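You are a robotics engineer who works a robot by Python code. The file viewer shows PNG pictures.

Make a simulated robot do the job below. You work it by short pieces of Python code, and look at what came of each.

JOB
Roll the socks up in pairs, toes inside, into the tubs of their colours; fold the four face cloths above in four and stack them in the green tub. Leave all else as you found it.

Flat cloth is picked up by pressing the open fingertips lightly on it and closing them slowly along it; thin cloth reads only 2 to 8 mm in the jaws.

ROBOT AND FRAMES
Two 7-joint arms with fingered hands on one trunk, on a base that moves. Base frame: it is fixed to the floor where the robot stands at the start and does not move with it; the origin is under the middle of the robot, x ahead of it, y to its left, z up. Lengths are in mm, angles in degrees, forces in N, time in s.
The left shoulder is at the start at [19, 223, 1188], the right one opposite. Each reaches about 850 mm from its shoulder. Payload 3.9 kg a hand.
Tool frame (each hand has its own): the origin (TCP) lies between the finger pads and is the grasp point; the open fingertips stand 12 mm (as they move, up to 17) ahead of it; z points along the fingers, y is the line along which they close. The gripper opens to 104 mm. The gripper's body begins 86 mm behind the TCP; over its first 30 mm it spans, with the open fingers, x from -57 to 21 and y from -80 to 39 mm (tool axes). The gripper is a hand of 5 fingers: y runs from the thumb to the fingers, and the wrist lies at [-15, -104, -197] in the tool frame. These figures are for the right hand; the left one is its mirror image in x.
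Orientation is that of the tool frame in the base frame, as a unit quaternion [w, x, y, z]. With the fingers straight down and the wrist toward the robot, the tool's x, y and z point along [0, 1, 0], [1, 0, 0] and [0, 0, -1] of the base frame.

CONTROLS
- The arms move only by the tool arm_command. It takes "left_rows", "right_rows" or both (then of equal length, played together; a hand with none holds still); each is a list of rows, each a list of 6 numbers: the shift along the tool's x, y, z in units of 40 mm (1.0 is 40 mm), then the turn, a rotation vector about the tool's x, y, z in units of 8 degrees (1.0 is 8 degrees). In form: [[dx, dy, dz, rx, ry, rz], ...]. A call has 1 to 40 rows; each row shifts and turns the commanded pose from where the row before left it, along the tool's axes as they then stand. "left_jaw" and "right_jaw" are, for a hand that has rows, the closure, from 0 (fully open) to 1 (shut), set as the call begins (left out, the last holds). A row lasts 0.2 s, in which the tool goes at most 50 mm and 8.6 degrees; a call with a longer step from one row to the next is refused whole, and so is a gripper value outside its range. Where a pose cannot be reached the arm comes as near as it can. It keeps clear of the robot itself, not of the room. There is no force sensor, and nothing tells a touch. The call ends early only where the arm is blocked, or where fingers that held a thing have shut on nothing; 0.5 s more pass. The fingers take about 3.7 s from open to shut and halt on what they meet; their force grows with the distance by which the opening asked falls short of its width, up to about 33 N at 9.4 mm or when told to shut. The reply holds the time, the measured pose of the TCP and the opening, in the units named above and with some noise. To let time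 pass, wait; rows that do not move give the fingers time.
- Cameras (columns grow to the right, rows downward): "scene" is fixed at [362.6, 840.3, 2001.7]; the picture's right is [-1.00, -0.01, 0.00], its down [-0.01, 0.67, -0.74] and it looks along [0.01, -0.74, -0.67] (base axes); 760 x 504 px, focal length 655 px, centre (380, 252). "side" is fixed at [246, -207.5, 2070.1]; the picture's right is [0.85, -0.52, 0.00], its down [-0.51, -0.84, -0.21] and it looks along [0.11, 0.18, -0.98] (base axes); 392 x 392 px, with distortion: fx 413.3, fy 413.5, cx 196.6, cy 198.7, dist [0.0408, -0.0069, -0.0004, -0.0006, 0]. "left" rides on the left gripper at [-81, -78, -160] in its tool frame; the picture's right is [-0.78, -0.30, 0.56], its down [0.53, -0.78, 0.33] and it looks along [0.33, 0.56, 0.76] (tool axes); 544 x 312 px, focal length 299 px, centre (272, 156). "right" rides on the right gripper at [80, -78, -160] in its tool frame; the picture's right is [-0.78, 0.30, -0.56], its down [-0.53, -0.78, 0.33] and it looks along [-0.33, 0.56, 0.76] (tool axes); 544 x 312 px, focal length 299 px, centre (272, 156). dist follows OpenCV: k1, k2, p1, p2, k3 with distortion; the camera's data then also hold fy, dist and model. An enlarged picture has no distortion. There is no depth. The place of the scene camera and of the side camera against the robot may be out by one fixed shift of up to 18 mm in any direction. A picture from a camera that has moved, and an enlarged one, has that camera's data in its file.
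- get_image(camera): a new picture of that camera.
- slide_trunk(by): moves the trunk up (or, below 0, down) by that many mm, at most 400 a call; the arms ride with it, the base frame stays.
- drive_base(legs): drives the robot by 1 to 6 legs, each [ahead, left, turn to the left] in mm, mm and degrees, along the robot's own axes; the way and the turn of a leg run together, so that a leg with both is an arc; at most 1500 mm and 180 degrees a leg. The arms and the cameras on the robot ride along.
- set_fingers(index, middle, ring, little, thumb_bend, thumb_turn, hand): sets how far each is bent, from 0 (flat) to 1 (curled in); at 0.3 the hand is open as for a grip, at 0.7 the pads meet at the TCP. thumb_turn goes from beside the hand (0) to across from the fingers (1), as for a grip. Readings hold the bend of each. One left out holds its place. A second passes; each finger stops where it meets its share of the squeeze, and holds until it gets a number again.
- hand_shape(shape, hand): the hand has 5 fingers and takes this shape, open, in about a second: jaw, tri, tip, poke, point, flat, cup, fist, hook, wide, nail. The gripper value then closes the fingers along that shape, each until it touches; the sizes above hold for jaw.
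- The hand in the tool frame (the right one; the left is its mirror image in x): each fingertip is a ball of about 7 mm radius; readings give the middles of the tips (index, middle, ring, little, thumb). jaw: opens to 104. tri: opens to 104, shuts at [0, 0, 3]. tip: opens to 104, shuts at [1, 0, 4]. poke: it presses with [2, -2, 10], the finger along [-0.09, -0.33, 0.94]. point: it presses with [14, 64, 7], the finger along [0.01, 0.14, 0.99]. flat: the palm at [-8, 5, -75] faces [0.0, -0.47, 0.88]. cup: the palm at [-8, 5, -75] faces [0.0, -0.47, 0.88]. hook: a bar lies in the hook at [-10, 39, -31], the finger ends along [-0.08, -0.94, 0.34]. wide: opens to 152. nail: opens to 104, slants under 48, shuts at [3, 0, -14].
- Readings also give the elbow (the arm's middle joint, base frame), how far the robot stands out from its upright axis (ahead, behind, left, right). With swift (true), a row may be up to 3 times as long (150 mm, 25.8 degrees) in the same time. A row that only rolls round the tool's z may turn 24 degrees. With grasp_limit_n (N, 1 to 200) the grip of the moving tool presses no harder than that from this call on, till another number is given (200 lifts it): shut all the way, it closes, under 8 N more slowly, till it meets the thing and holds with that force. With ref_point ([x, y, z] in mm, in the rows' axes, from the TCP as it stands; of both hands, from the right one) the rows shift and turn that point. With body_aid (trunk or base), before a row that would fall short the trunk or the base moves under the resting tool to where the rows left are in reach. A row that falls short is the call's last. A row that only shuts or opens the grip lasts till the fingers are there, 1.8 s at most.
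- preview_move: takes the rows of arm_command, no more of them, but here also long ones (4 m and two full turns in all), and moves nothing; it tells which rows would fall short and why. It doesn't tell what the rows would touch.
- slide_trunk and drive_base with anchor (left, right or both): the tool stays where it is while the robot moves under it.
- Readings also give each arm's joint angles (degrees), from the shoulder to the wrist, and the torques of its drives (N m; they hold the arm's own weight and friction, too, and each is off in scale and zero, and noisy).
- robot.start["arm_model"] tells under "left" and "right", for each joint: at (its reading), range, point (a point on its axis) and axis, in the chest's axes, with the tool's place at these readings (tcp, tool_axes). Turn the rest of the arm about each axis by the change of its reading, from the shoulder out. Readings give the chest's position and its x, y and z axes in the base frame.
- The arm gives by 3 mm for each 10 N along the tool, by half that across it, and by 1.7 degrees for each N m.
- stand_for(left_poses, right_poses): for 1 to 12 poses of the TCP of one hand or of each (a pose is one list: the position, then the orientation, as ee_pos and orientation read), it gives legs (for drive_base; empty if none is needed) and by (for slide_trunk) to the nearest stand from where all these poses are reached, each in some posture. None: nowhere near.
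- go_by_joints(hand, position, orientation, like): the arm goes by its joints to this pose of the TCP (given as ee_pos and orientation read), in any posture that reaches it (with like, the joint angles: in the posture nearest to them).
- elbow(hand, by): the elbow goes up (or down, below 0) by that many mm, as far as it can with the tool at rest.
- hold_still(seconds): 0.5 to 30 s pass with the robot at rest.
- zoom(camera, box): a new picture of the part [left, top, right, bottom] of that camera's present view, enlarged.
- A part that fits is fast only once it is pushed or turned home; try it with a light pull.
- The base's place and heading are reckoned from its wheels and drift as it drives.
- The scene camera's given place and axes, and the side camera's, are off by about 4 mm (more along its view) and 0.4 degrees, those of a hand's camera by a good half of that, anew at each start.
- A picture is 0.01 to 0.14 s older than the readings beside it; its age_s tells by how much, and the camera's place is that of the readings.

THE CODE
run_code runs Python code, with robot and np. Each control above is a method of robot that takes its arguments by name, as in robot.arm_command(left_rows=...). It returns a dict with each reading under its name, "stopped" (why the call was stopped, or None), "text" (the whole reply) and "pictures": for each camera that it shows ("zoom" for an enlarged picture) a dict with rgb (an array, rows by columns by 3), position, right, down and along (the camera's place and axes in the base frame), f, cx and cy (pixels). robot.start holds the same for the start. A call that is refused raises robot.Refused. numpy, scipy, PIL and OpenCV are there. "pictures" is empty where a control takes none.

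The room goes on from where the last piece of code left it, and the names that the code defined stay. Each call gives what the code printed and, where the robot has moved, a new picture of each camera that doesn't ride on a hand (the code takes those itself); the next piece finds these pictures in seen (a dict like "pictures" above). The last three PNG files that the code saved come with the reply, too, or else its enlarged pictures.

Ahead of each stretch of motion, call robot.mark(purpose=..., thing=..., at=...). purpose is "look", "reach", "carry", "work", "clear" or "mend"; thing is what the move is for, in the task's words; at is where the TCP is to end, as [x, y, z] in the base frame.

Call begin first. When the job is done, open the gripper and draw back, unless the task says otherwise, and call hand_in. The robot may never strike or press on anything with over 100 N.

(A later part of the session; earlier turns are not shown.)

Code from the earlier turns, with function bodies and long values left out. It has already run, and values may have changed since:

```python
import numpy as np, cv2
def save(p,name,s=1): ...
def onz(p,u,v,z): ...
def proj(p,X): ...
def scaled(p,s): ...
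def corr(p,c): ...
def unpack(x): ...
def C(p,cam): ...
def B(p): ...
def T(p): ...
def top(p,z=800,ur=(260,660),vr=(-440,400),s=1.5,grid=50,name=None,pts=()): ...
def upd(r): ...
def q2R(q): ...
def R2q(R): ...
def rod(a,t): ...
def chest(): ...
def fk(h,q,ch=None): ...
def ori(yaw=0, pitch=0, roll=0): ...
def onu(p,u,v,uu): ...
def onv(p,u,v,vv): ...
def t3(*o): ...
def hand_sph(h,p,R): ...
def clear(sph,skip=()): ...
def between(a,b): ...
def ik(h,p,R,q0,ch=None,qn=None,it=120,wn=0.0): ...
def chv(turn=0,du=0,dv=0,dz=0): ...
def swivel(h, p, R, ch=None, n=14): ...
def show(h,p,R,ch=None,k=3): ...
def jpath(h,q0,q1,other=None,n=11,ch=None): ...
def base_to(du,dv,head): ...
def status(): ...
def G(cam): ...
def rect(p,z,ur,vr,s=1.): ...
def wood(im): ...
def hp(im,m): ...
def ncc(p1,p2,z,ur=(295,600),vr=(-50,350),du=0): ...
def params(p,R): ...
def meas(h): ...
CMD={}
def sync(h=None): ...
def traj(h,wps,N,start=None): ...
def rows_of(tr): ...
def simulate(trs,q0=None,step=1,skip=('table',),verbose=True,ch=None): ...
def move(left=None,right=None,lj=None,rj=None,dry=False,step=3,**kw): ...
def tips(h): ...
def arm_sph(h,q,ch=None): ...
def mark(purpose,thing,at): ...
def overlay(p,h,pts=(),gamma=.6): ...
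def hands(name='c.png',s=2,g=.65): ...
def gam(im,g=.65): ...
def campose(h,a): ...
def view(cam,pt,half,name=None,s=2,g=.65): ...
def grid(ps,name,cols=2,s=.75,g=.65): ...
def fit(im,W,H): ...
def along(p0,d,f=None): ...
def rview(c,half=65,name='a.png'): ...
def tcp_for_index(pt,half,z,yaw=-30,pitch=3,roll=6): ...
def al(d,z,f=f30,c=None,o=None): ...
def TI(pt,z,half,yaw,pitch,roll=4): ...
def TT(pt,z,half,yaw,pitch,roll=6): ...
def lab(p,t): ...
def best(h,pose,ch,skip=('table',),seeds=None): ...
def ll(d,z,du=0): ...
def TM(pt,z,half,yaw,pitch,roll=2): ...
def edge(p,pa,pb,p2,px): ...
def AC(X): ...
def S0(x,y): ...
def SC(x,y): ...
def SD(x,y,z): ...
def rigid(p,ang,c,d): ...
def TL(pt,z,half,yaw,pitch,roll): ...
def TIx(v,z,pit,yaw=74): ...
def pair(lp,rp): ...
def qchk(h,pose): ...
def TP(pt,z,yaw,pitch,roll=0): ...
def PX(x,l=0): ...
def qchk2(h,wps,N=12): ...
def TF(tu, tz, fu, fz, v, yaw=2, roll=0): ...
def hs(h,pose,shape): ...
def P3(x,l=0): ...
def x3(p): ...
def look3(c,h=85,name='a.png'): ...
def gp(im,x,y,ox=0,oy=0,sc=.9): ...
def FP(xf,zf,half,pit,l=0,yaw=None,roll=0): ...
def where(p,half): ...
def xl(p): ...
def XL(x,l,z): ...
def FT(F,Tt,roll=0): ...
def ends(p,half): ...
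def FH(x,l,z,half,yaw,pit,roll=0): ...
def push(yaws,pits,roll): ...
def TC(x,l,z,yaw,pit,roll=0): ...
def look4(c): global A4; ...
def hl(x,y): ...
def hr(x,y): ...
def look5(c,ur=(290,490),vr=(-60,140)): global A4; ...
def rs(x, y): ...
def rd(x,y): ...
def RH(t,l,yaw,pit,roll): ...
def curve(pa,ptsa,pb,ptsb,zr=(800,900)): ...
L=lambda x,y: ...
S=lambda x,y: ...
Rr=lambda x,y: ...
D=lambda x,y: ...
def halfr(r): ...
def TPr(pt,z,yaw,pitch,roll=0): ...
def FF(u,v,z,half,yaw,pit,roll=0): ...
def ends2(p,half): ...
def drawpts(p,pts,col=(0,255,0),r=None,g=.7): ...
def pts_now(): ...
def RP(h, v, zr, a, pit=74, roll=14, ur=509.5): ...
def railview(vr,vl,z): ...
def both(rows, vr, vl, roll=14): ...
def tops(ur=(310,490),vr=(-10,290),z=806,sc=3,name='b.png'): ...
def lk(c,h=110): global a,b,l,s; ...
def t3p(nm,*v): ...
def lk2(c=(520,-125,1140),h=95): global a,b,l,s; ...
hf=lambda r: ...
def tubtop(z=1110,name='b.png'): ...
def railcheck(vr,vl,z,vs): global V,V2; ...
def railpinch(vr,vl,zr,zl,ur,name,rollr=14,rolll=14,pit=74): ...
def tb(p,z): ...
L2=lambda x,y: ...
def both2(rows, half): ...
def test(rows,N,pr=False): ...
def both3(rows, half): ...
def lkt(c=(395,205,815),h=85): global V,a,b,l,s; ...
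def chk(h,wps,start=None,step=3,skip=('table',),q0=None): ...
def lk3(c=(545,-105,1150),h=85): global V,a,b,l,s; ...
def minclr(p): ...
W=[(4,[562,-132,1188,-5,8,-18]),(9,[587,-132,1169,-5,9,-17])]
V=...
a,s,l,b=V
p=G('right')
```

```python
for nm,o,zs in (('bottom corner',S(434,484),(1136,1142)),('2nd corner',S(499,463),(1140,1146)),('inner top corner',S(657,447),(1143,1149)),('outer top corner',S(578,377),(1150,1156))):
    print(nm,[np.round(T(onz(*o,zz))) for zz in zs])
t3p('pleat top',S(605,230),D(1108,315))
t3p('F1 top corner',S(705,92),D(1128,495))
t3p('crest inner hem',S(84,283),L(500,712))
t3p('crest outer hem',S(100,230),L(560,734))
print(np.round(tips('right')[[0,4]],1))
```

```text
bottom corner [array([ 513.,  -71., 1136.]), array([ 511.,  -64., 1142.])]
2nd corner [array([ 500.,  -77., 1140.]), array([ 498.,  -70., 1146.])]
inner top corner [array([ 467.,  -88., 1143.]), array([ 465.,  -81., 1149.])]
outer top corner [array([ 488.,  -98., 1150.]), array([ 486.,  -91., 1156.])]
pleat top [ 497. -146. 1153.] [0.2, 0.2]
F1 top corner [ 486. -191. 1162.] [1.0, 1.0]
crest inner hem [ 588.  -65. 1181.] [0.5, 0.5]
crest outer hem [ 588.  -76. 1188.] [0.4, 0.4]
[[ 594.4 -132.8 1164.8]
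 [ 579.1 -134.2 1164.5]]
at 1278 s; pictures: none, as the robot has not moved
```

```python
WA=[(4,[572,-132,1205,-5,20,-19]),(9,[528,-132,1265,-5,28,-22]),(14,[455,-132,1298,-4,20,-24]),(19,[400,-132,1275,-4,8,-24]),(23,[400,-132,1233,-4,4,-24]),(29,[465,-132,1226,-5,5,-23]),(33,[508,-132,1214,-5,7,-21]),(36,[533,-132,1197,-5,8,-19]),(40,[556,-132,1168,-5,8,-17])]
trs=move(right=WA,dry=True,step=2)
q=simulate(trs,verbose=False)
# the later edge pinch in front of the tub
chk('right',[(4,[548,-132,1172,-5,8,-17]),(8,[540,-132,1200,-5,14,-14]),(15,[450,-125,1225,-2,42,-4]),(22,[405,-118,1170,0,68,4]),(27,[447,-118,1152,0,70,4]),(35,[470,-118,1180,0,62,4]),(40,[487,-118,1172,0,55,4])],start=WA[-1][1],q0=q,step=4,skip=('table','wall'));
```

```text
max step 17.7 3.7
 0 r [108  30 -91  59  60 -73  31] e0 [(-11, 'wall', 'fm'), (25, 'tubs', 'thm')] | (427, 'fm', 'cam')
 2 r [109  33 -91  65  56 -73  36] e0 [(-3, 'wall', 'fm'), (33, 'tubs', 'thm')] | (422, 'fm', 'cam')
 4 r [110  37 -92  74  50 -73  42] e0 [(12, 'wall', 'fm'), (43, 'uprail', 'flange')] | (417, 'fm', 'cam')
 6 r [113  39 -92  80  46 -75  46] e0 [(29, 'wall', 'fm'), (45, 'uprail', 'heel')] | (416, 'fm', 'cam')
 8 r [115  41 -92  86  44 -78  48] e0 [(44, 'uprail', 'palm'), (48, 'urail2', 'palm')] | (418, 'fm', 'cam')
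10 r [118  43 -91  89  46 -82  47] e0 [(50, 'uprail', 'palm'), (53, 'urail2', 'palm')] | (424, 'fm', 'cam')
12 r [121  44 -90  92  50 -87  44] e0 [(55, 'uprail', 'kn'), (59, 'urail2', 'kn')] | (435, 'fm', 'cam')
14 r [124  45 -89  94  56 -92  41] e0 [(65, 'uprail', 'kn'), (69, 'urail2', 'kn')] | (445, 'kn', 'cam')
16 r [125  46 -88  96  61 -97  40] e0 [(79, 'uprail', 'kn'), (83, 'urail2', 'kn')] | (448, 'kn', 'cam')
18 r [ 125   47  -88   98   65 -100   39] e0 [(93, 'uprail', 'kn'), (96, 'urail2', 'kn')] | (446, 'cam', 'cam')
20 r [ 124   47  -88   98   67 -101   39] e0 [(96, 'uprail', 'kn'), (99, 'urail2', 'kn')] | (441, 'cam', 'cam')
22 r [ 122   47  -89   99   67 -101   40] e0 [(103, 'uprail', 'kn'), (105, 'tubs', 'fm')] | (430, 'kn', 'cam')
24 r [ 121   47  -89   99   67 -100   40] e0 [(96, 'tubs', 'fm'), (105, 'uprail', 'kn')] | (426, 'kn', 'cam')
26 r [120  45 -90  95  65 -98  39] e0 [(94, 'tubs', 'fm'), (94, 'uprail', 'kn')] | (425, 'fm', 'cam')
28 r [119  43 -91  89  64 -95  38] e0 [(76, 'uprail', 'palm'), (79, 'urail2', 'palm')] | (424, 'fm', 'cam')
30 r [117  40 -91  84  63 -92  36] e0 [(63, 'uprail', 'palm'), (66, 'urail2', 'palm')] | (424, 'fm', 'cam')
32 r [116  39 -91  80  62 -88  36] e0 [(55, 'uprail', 'heel'), (59, 'urail2', 'heel')] | (424, 'fm', 'cam')
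34 r [114  38 -91  76  61 -85  35] e0 [(50, 'uprail', 'heel'), (54, 'urail2', 'heel')] | (424, 'fm', 'cam')
36 r [112  37 -91  73  60 -82  35] e0 [(42, 'wall', 'fm'), (48, 'uprail', 'flange')] | (424, 'fm', 'cam')
38 r [110  36 -91  70  60 -79  35] e0 [(28, 'wall', 'fm'), (37, 'tubs', 'thm')] | (422, 'fm', 'cam')
40 r [109  35 -91  69  60 -77  35] e0 [(20, 'wall', 'fm'), (25, 'tubs', 'thm')] | (420, 'fm', 'cam')
every row is in reach
right fingertips at the last pose, as now bent (base frame): [[508.0, -277.0, 1164.0], [496.0, -264.0, 1226.0], [488.0, -276.0, 1239.0], [482.0, -284.0, 1247.0], [493.0, -274.0, 1164.0]]
max step 16.8 5.0
 0 r [109  35 -91  69  60 -77  35] e0 [(25, 'tubs', 'thm'), (44, 'uprail', 'wrist')] | (420, 'fm', 'cam')
 4 r [110  36 -91  71  60 -78  36] e0 [(29, 'tubs', 'thm'), (50, 'uprail', 'wrist')] | (420, 'fm', 'cam')
 8 r [111  41 -90  78  58 -76  40] e0 [(52, 'tubs', 'thm'), (54, 'uprail', 'cam')] | (433, 'fm', 'cam')
12 r [111  55 -87 102  47 -71  55] e0 [(59, 'tubs', 'thm'), (91, 'uprail', 'kn')] | (436, 'fm', 'cam')
16 r [105  69 -86 123  27 -61  72] e0 [(78, 'tubs', 'thm'), (117, 'uprail', 'fm')] | (428, 'cam', 'cam')
20 r [ 88  79 -89 133 -16 -52 101] e0 [(86, 'tubs', 'thm'), (97, 'shelf', 'thm')] | (415, 'cam', 'cam')
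24 r [ 81  78 -91 129 -35 -54 114] e0 [(68, 'tubs', 'fm'), (74, 'shelf', 'thm')] | (415, 'cam', 'cam')
28 r [ 81  73 -91 122 -37 -53 116] e0 [(40, 'shelf', 'thm'), (42, 'tubs', 'thm')] | (420, 'cam', 'cam')
32 r [ 86  72 -90 121 -26 -49 109] e0 [(33, 'tubs', 'thm'), (44, 'shelf', 'thm')] | (424, 'cam', 'cam')
36 r [ 91  71 -90 119 -12 -46 101] e0 [(25, 'tubs', 'thm'), (50, 'shelf', 'thm')] | (430, 'cam', 'cam')
40 r [ 95  69 -92 116  -1 -44  94] e0 [(14, 'tubs', 'thm'), (44, 'shelf', 'thm')] | (432, 'fm', 'cam')
at 1280 s; pictures: scene, side
```

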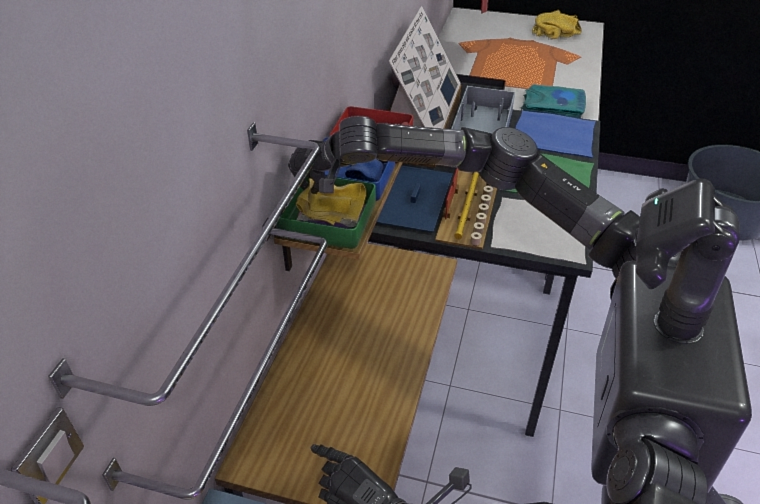

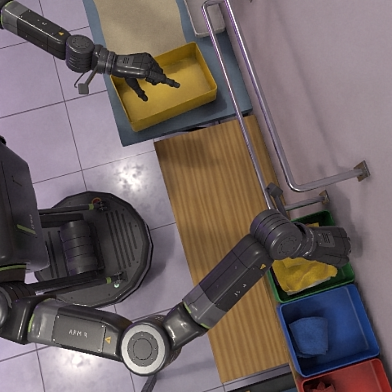

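```python
mark('mend','yellow face cloth',WA[-1][1])
r=move(right=WA)
def lk4():
    global a,s,l,b,V
    V=[view('scene',(520,-125,1150),85,s=1),view('side',(530,-130,1150),105,s=1),view('scene',(490,-105,1148),50,s=1),view('right',(510,-115,1150),80,s=1)]
    grid(V,'a.png',cols=2,s=.9,g=.7);a,s,l,b=V
lk4()
```

```text
right at [ 558.2 -134.5 1169.6   -5.2    7.9  -17.1] off [ 2.2 -2.5  1.6 -0.2 -0.1 -0.1] gap 0.0 elb [ 178. -228. 1274.]
at 1289 s; pictures: scene, side, a.png
```

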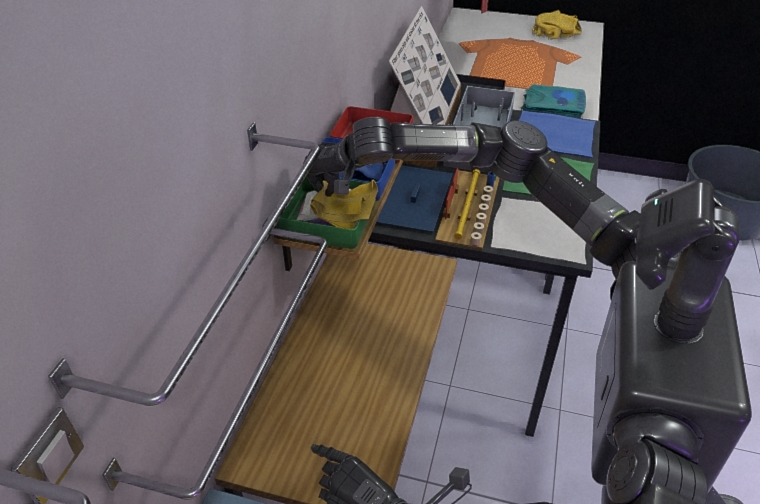

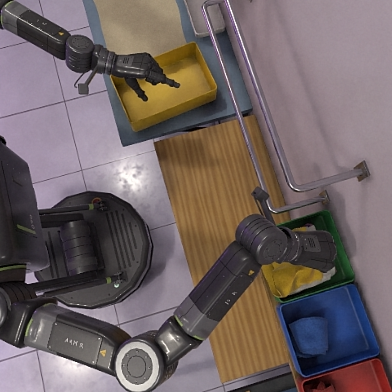

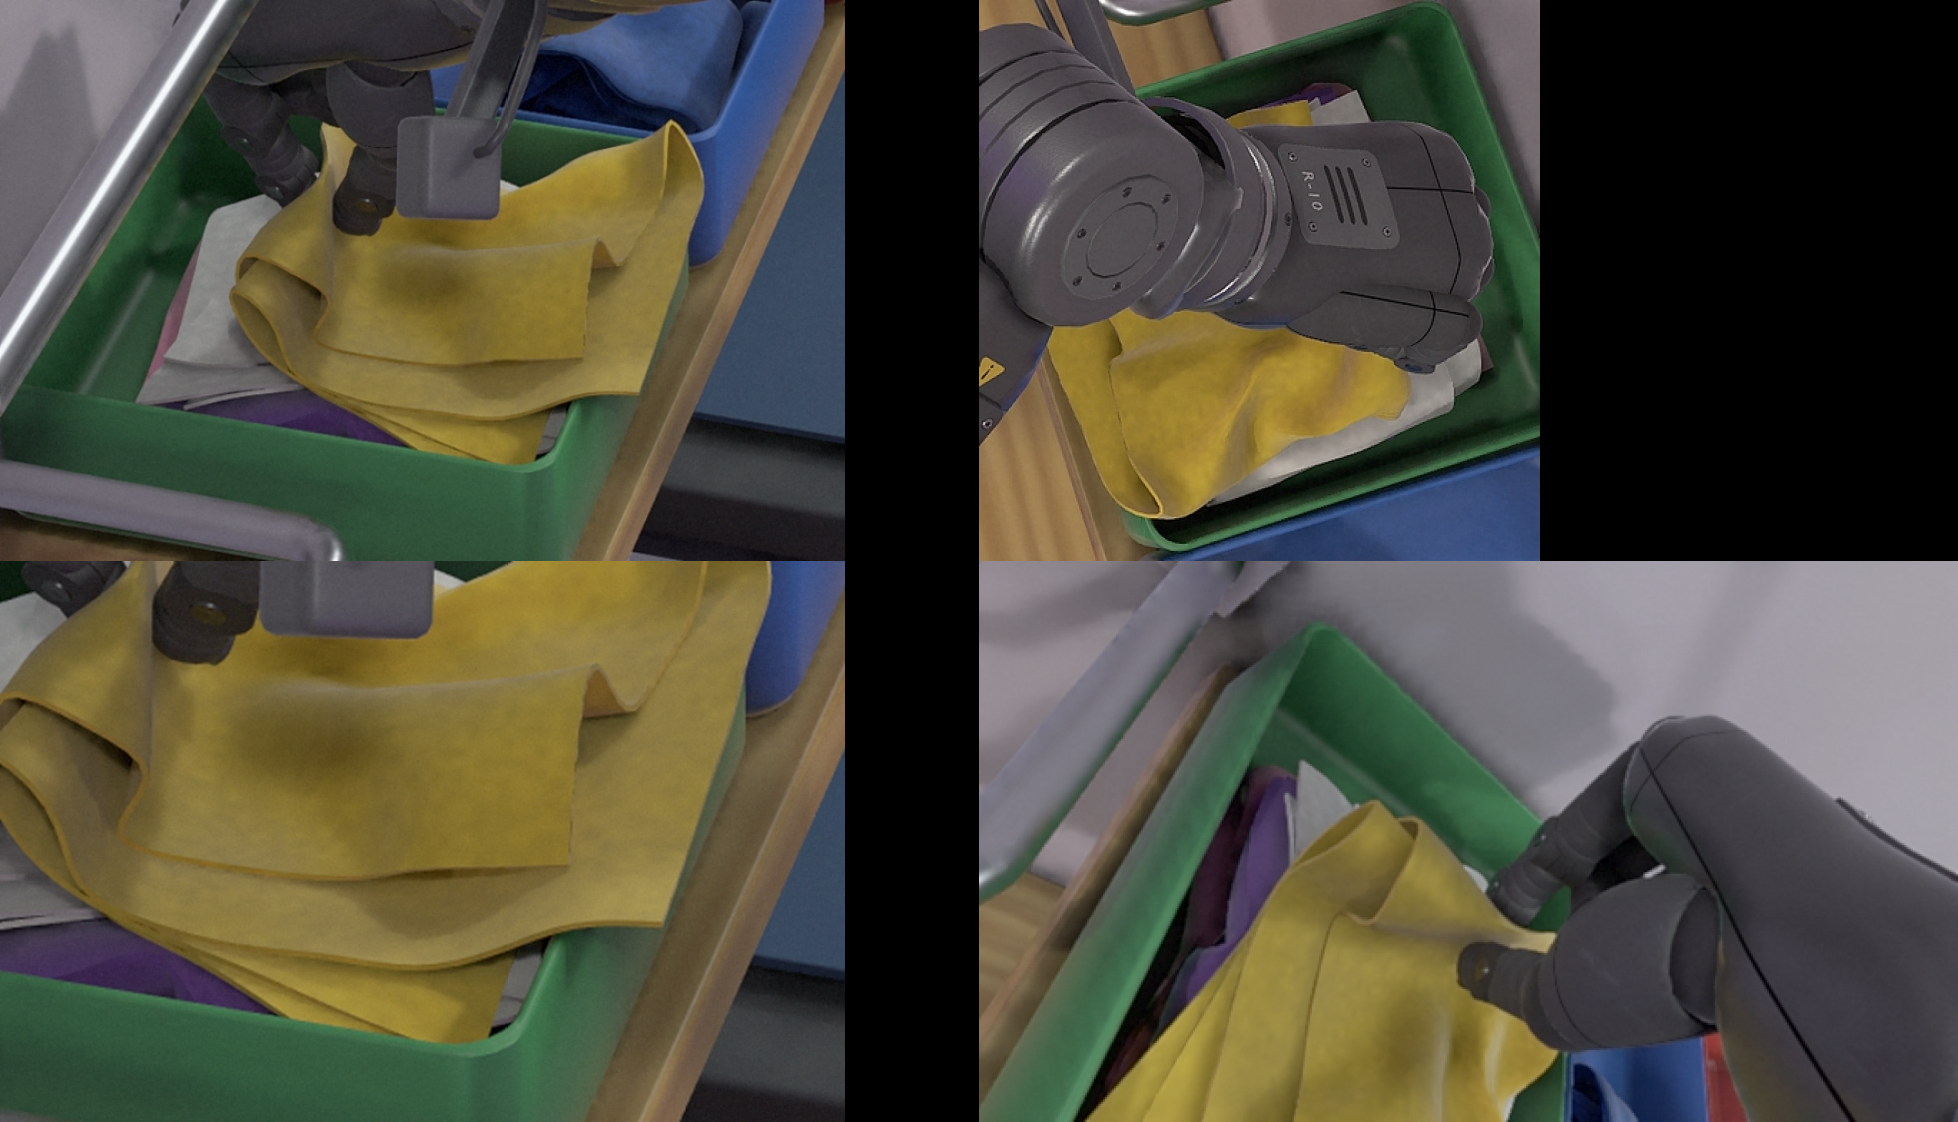

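```python
c=CMD['right'].copy();p0=np.array(TT((0,0),0,8,c[3],c[4],c[5])[:3]);th=c[:3]-p0;print(th.round(1))
W=[(2,TT(th[:2],th[2],12,-5,8,-17)),(5,TT(th[:2],th[2]+1,20,-5,9,-17)),(9,TT(th[:2]+[-4,0],th[2]+36,21,-5,17,-14)),(15,[470,-128,1232,-3,42,-5]),(21,[415,-122,1200,0,64,3]),(25,[408,-120,1166,0,70,5])]
trs=move(right=W,dry=True,step=3)
mark('mend','yellow face cloth',W[-1][1])
r=move(right=W,rj=0.73)
V=[view('scene',(520,-125,1150),90,s=1),view('side',(530,-125,1150),110,s=1),view('scene',(455,-115,1152),50,s=1),view('right',(470,-120,1155),60,s=1)]
grid(V,'a.png',cols=2,s=.9,g=.7);a,s,l,b=V
save(np.array(top(view('side',(530,-125,1150),125,s=1.5),z=1150,ur=(420,650),vr=(-225,-25),s=4,grid=20)),'b.png');print(np.round(tips('right')[[0,4]],1))
```

```text
[ 548.5 -132.3 1163.9]
max step 20.8 5.1
 0 r [109  35 -92  69  60 -77  35] e0 [(20, 'wall', 'fm'), (25, 'tubs', 'thm')] | (420, 'fm', 'cam')
 3 r [109  34 -92  67  60 -76  34] e0 [(13, 'wall', 'fm'), (26, 'tubs', 'thm')] | (423, 'fm', 'cam')
 6 r [109  34 -92  67  59 -75  35] e0 [(10, 'wall', 'fm'), (32, 'tubs', 'thm')] | (426, 'fm', 'cam')
 9 r [111  38 -90  73  56 -72  40] e0 [(19, 'wall', 'fm'), (38, 'uprail', 'cam')] | (438, 'fm', 'cam')
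12 r [111  50 -89  94  47 -69  53] e0 [(61, 'tubs', 'thm'), (69, 'wall', 'fm')] | (436, 'fm', 'cam')
15 r [108  63 -87 115  33 -64  67] e0 [(68, 'tubs', 'thm'), (102, 'uprail', 'kn')] | (438, 'cam', 'cam')
18 r [101  73 -87 127  12 -56  82] e0 [(75, 'tubs', 'thm'), (112, 'shelf', 'thm')] | (425, 'cam', 'cam')
21 r [ 91  79 -88 131 -13 -51 100] e0 [(82, 'tubs', 'thm'), (101, 'shelf', 'thm')] | (421, 'cam', 'cam')
24 r [ 83  80 -91 131 -34 -53 114] e0 [(81, 'tubs', 'fm'), (86, 'shelf', 'thm')] | (419, 'cam', 'cam')
25 r [ 82  80 -92 131 -36 -53 115] e0 [(79, 'tubs', 'fm'), (84, 'shelf', 'thm')] | (419, 'cam', 'cam')
every row is in reach
right fingertips at the last pose, as now bent (base frame): [[370.0, -224.0, 1171.0], [307.0, -224.0, 1185.0], [296.0, -239.0, 1186.0], [288.0, -250.0, 1185.0], [363.0, -225.0, 1157.0]]
right at [ 4.0780e+02 -1.2230e+02  1.1686e+03  1.0000e-01  7.0100e+01  4.8000e+00] off [-0.2 -2.3  2.6  0.1  0.1 -0.2] gap 29.5 elb [ -13. -377. 1174.]
[[ 418.6 -121.7 1187.5]
 [ 403.3 -121.4 1146.8]]
at 1298 s; pictures: scene, side, a.png, b.png
```

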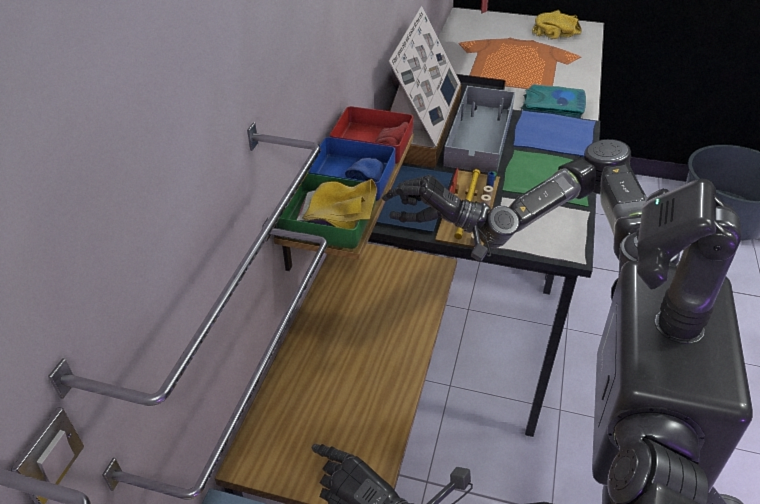

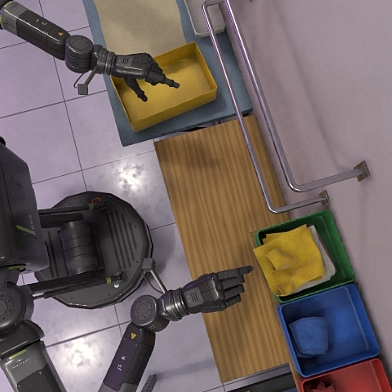

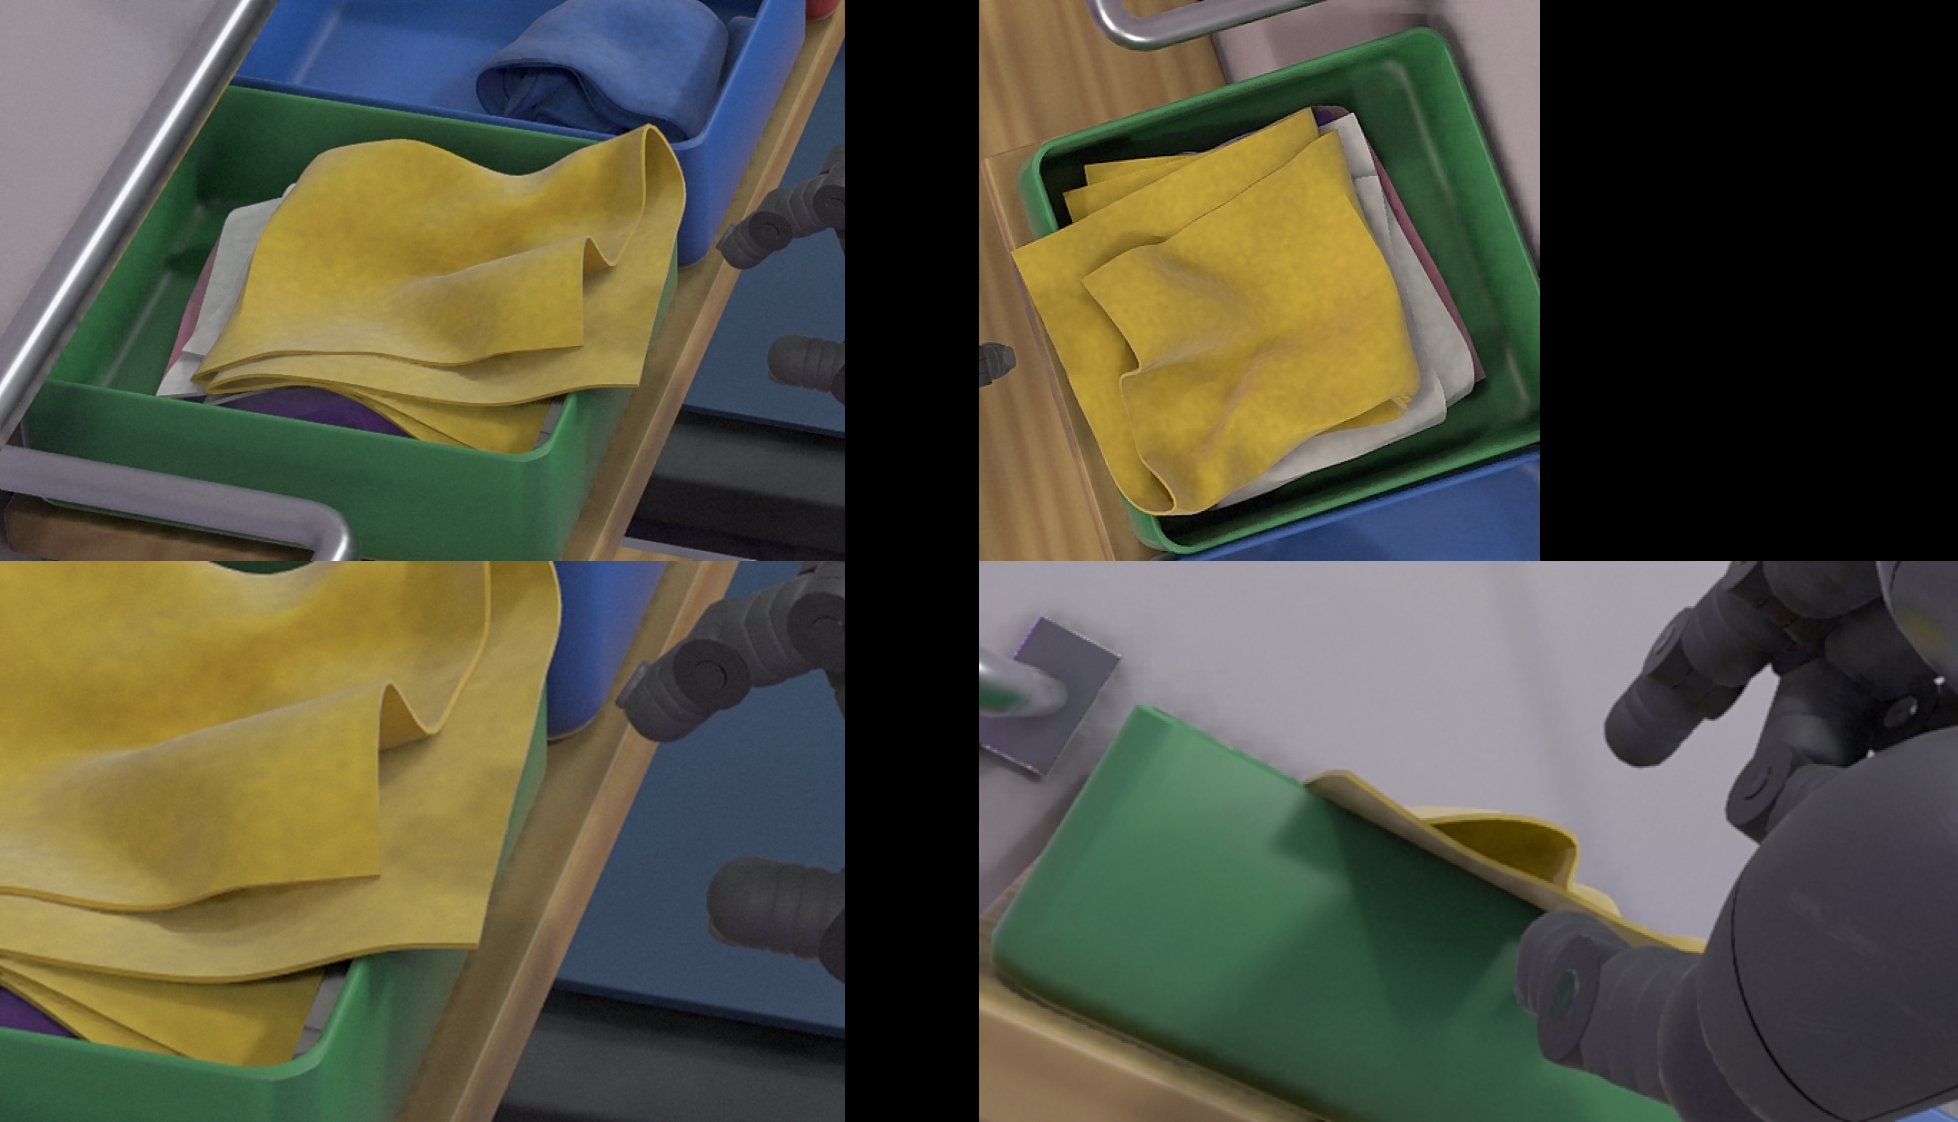

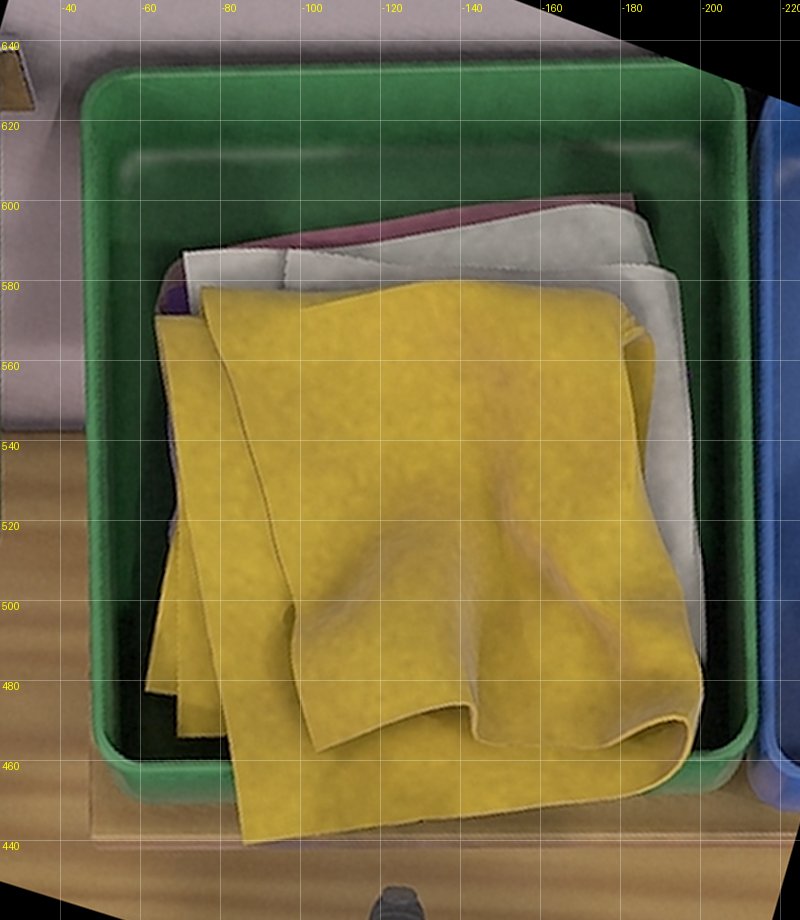

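```python
t3p('top-inner corner',L(476,945),D(1012,254),Rr(1305,786))
t3p('top-inner corner s/r',L(476,945),Rr(1305,786))
t3p('top-inner corner s/d',L(476,945),D(1012,254))
t3p('top-outer corner',L(379,876),D(1082,280))
t3p('pleat apex',L(388,684),D(1140,372),Rr(1577,845))
t3p('F1 corner',S(649,125),D(1173,508))
t3p('rim corner',L(310,1058),D(1035,160),Rr(1143,706))
def P2(p,X):
    return np.round(proj(p,B(X)))
tp=tips('right')
im=[]
for p,k in ((l,None),(b,None)):
    im.append(cv2.resize(drawpts(p,pts_now()+[[463,v_,1151,1.5] for v_ in range(-60,-200,-20)]+[[448,v_,1151,1] for v_ in range(-90,-200,-20)]),(979,600)))
V2=view('side',(440,-120,1150),55,s=1)
im.append(cv2.resize(drawpts(V2,pts_now()+[[463,v_,1151,1.5] for v_ in range(-60,-200,-20)]+[[448,v_,1151,1] for v_ in range(-90,-200,-20)]),(600,600)))
save(np.hstack(im[:2]),'a.png');save(im[2],'c.png')
```

```text
top-inner corner [ 439.  -84. 1153.] [3.9, 2.2, 5.6]
top-inner corner s/r [ 439.  -83. 1154.] [4.6, 4.6]
top-inner corner s/d [ 439.  -87. 1156.] [0.1, 0.1]
top-outer corner [ 462. -104. 1154.] [0.1, 0.1]
pleat apex [ 471. -143. 1166.] [0.5, 1.2, 0.9]
F1 corner [ 465. -194. 1175.] [0.9, 0.9]
rim corner [ 459.  -52. 1151.] [2.3, 2.0, 3.8]
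at 1300 s; pictures: a.png, c.png
```

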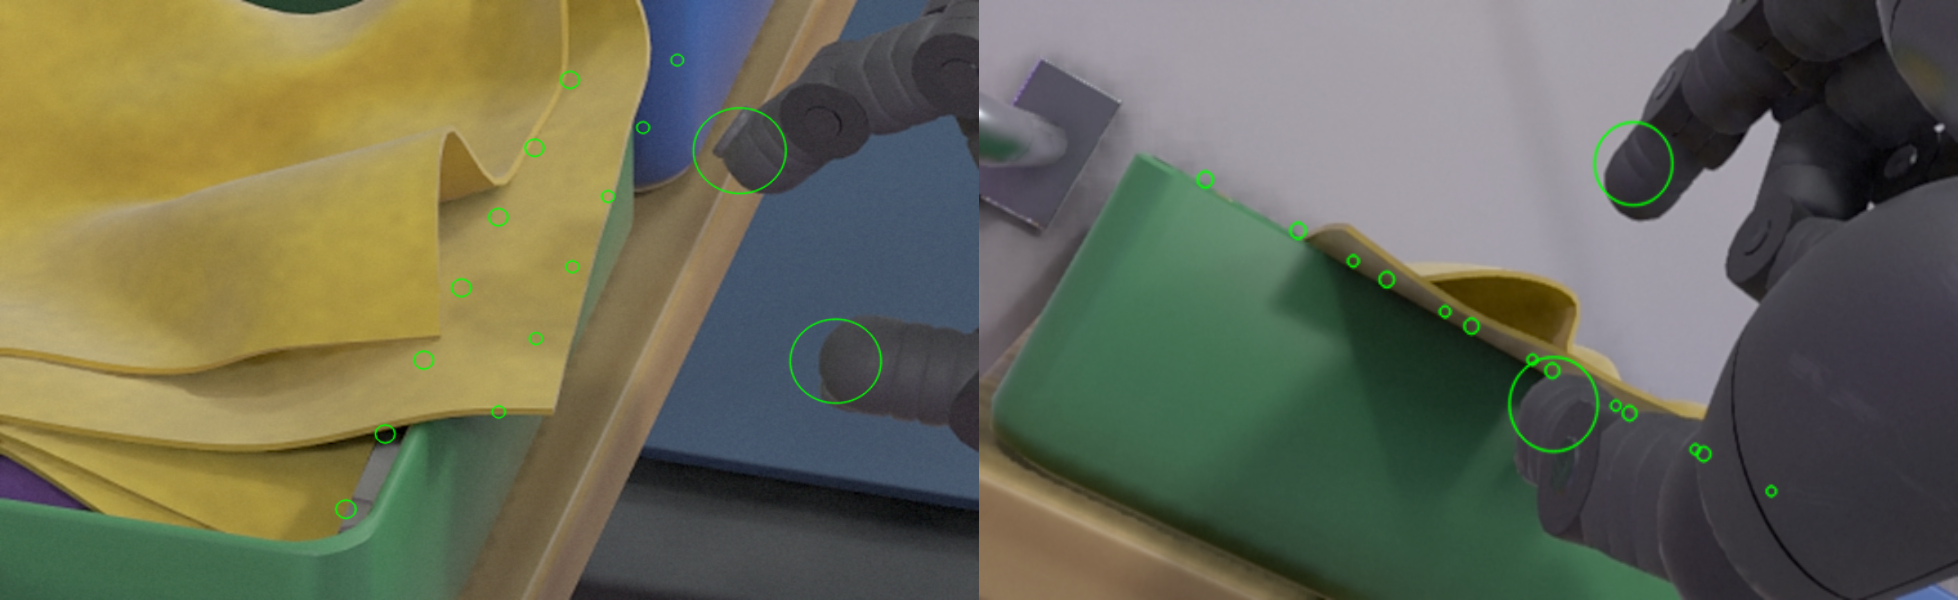

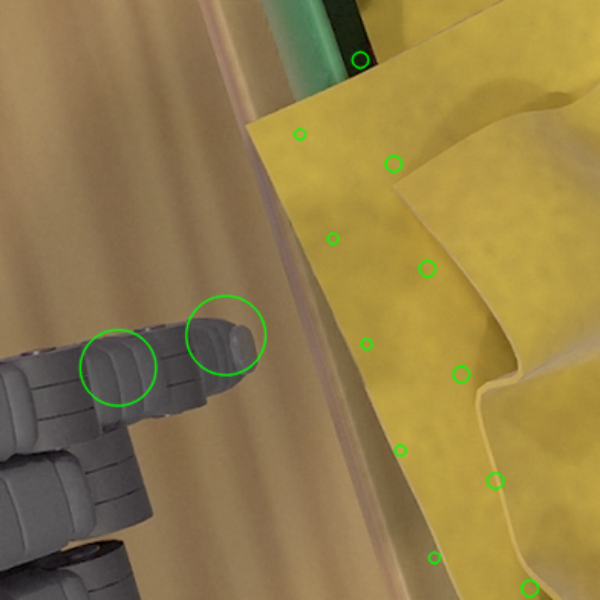

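```python
W=[(3,TT((428,-117),1138,21.7,0,70,5)),(7,TT((448.5,-116),1138,21.7,0,70,5))]
mark('mend','yellow face cloth',W[-1][1])
r=move(right=W)
def lk5(c=(455,-118,1155)):
    global a,s,l,b,V
    V=[view('scene',(510,-125,1160),90,s=1),view('side',(515,-125,1155),105,s=1),view('scene',c,40,s=1),view('right',c,40,s=1)]
    grid(V,'a.png',cols=2,s=.9,g=.7);a,s,l,b=V;print(np.round(tips('right')[[0,4]],1))
lk5()
```

```text
right at [ 4.5450e+02 -1.1880e+02  1.1608e+03 -2.0000e-01  7.0000e+01  5.1000e+00] off [ 1.6 -2.5  1.3 -0.2 -0.   0.1] gap 29.5 elb [  25. -365. 1170.]
[[ 465.3 -118.2 1179.7]
 [ 450.  -117.8 1139.1]]
at 1303 s; pictures: scene, side, a.png
```

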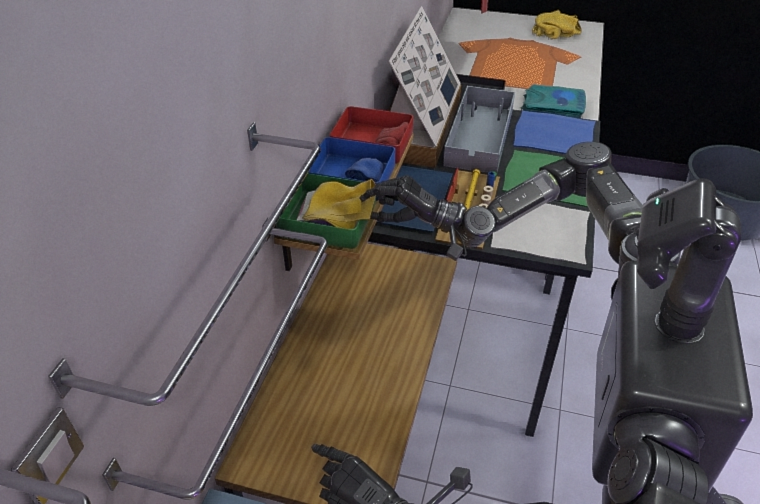

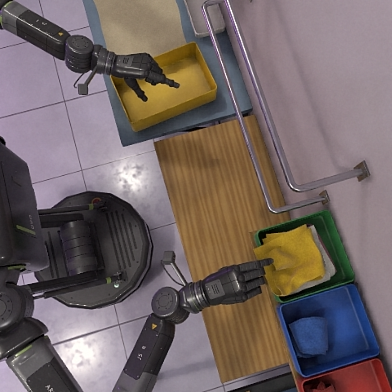

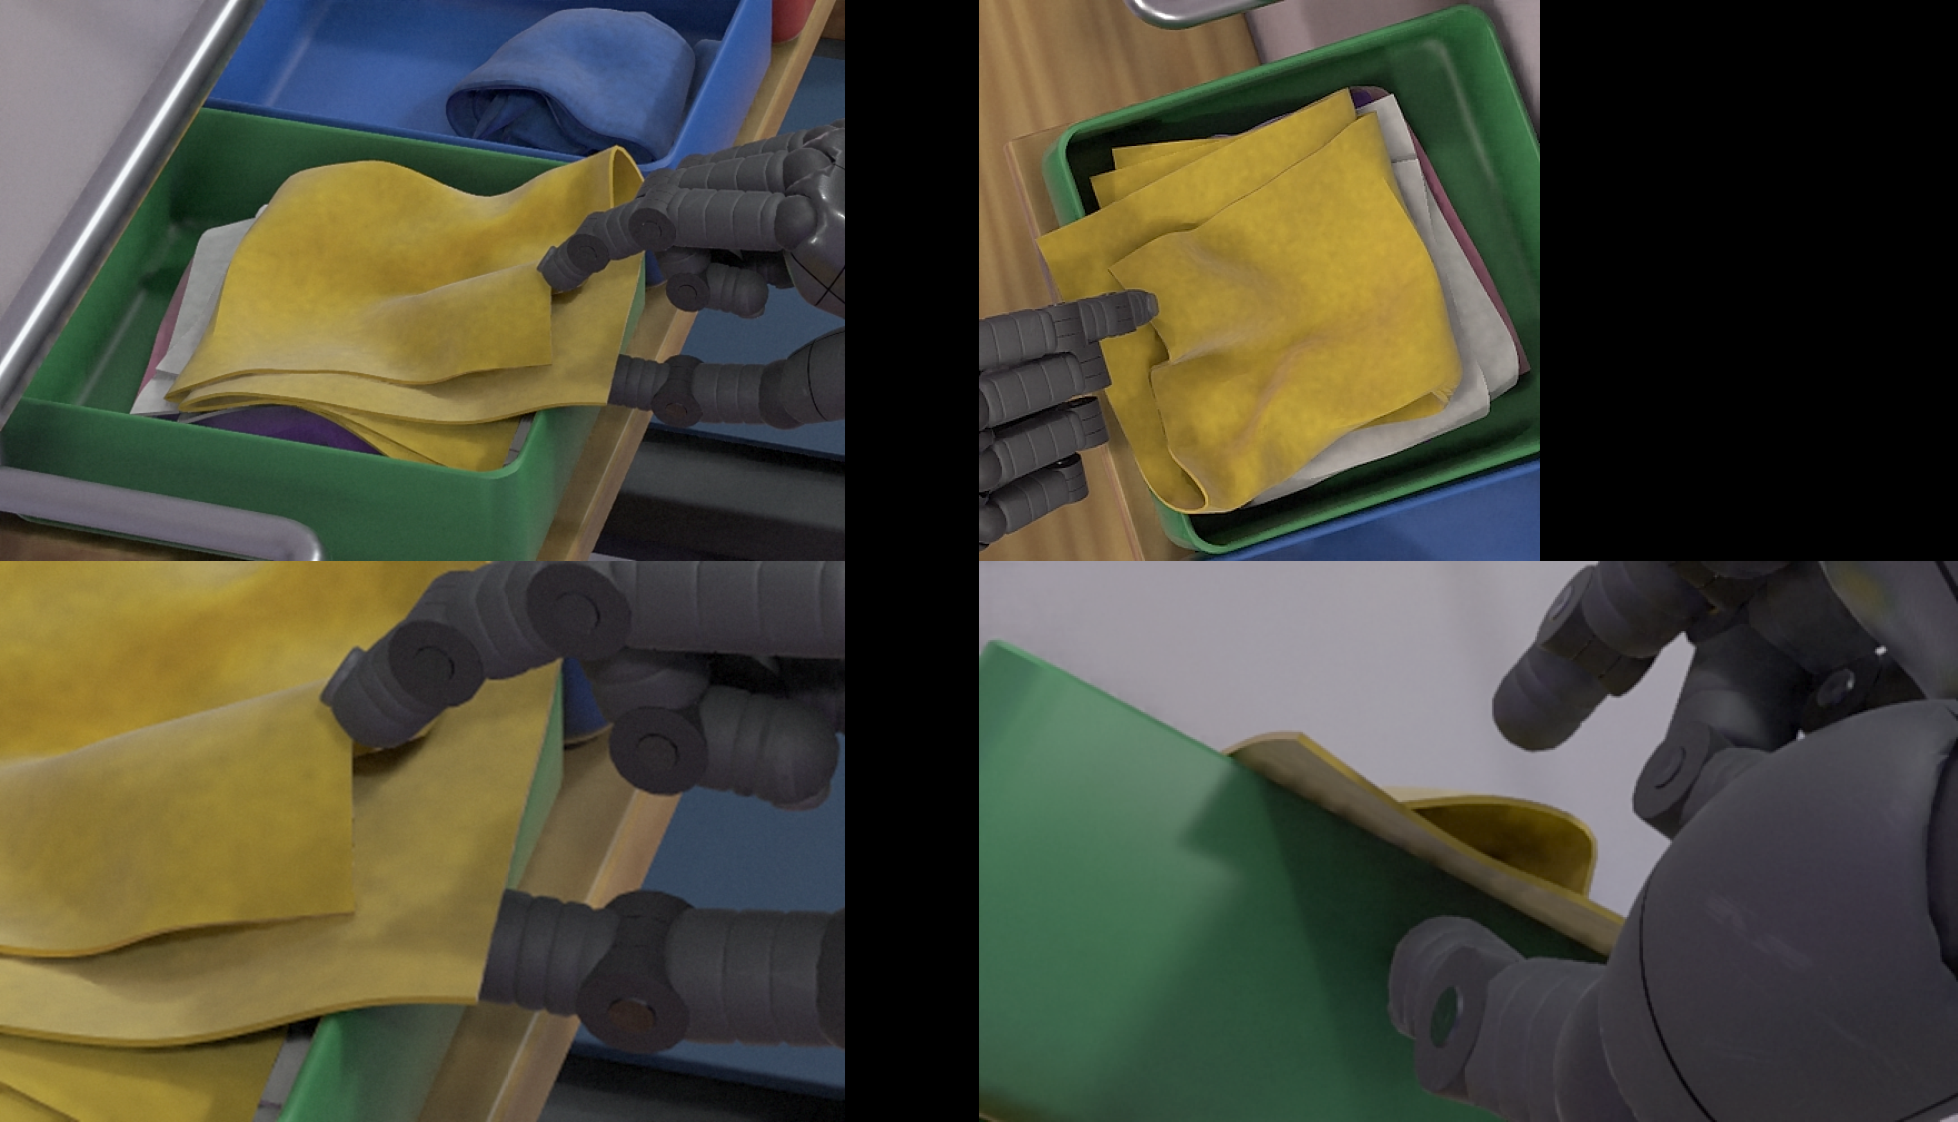

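```python
status()
print(CMD)
import inspect
lk5((450,-116,1150))
```

```text
left tcp [ 346.4  400.3 1030.6] gap 93.1 q [ 25  83 -37 130  13 -19  80] elb [ -55.  711. 1147.] [(109, 'tray', 'thm'), (123, 'lrail2', 'lit'), (177, 'ltable', 'thm')]
right tcp [ 454.5 -118.8 1160.8] gap 29.5 q [ 82  73 -91 122 -37 -51 116] elb [  25. -365. 1170.] [(38, 'tubs', 'thm'), (40, 'shelf', 'thm'), (72, 'bracket', 'thm')]
t 1302.5 base [-112.4  165.8] -15.1 chest z 1190.1 stopped None
{'left': array([ 345.,  400., 1030.,  -14.,   38.,  -16.]), 'right': array([ 452.92626333, -116.27889838, 1159.48162956,    0.        ,
         70.        ,    5.        ])}
[[ 465.3 -118.2 1179.7]
 [ 450.  -117.8 1139.1]]
at 1305 s; pictures: a.png
```

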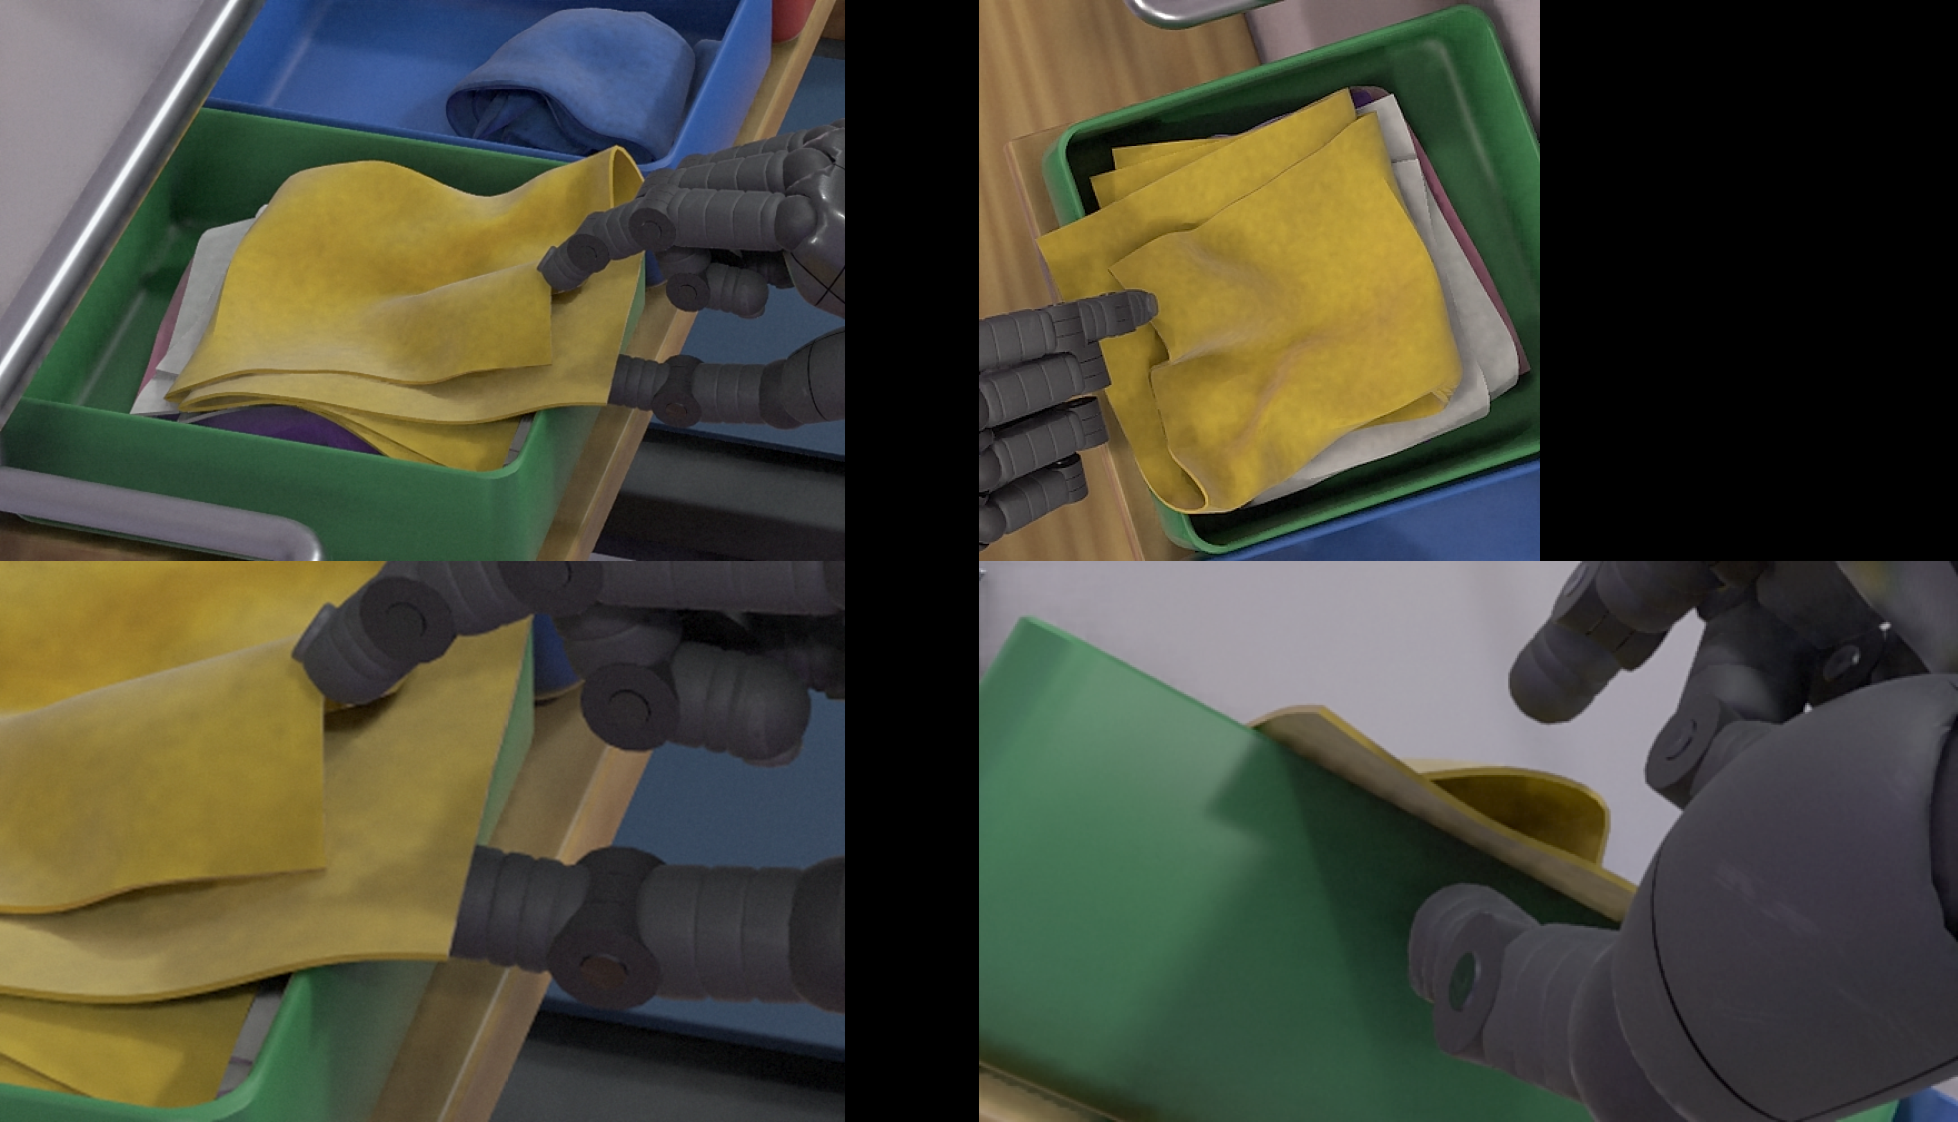

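```python
wp=[(2,TT((449,-116),1148.5,21.7,0,70,5)),(4,TT((451.5,-116),1157,21.7,0,70,5)),(6,TT((457,-116),1161.5,21.7,0,70,5))]
move(right=wp,dry=True,step=2)
mark('reach','yellow face cloth',wp[-1][1])
move(right=wp)
lk5((458,-116,1168))
```

```text
max step 6.4 0.0
 0 r [ 82  73 -91 122 -37 -51 117] e0 [(40, 'shelf', 'thm'), (40, 'tubs', 'thm')] | (422, 'cam', 'cam')
 2 r [ 83  73 -91 122 -35 -50 115] e0 [(39, 'tubs', 'thm'), (46, 'shelf', 'thm')] | (422, 'cam', 'cam')
 4 r [ 84  73 -90 122 -33 -50 114] e0 [(37, 'tubs', 'thm'), (49, 'shelf', 'thm')] | (423, 'cam', 'cam')
 6 r [ 85  72 -90 121 -32 -49 114] e0 [(31, 'tubs', 'thm'), (49, 'shelf', 'thm')] | (425, 'cam', 'cam')
every row is in reach
right fingertips at the last pose, as now bent (base frame): [[427.0, -239.0, 1204.0], [369.0, -236.0, 1197.0], [358.0, -251.0, 1196.0], [349.0, -261.0, 1197.0], [411.0, -235.0, 1163.0]]
right at [ 4.6360e+02 -1.1820e+02  1.1848e+03 -2.0000e-01  7.0000e+01  5.1000e+00] off [ 2.2 -1.9  1.8 -0.2 -0.   0.1] gap 29.5 elb [  30. -364. 1175.]
[[ 474.4 -117.6 1203.7]
 [ 459.  -117.2 1163.1]]
at 1309 s; pictures: scene, side, a.png
```

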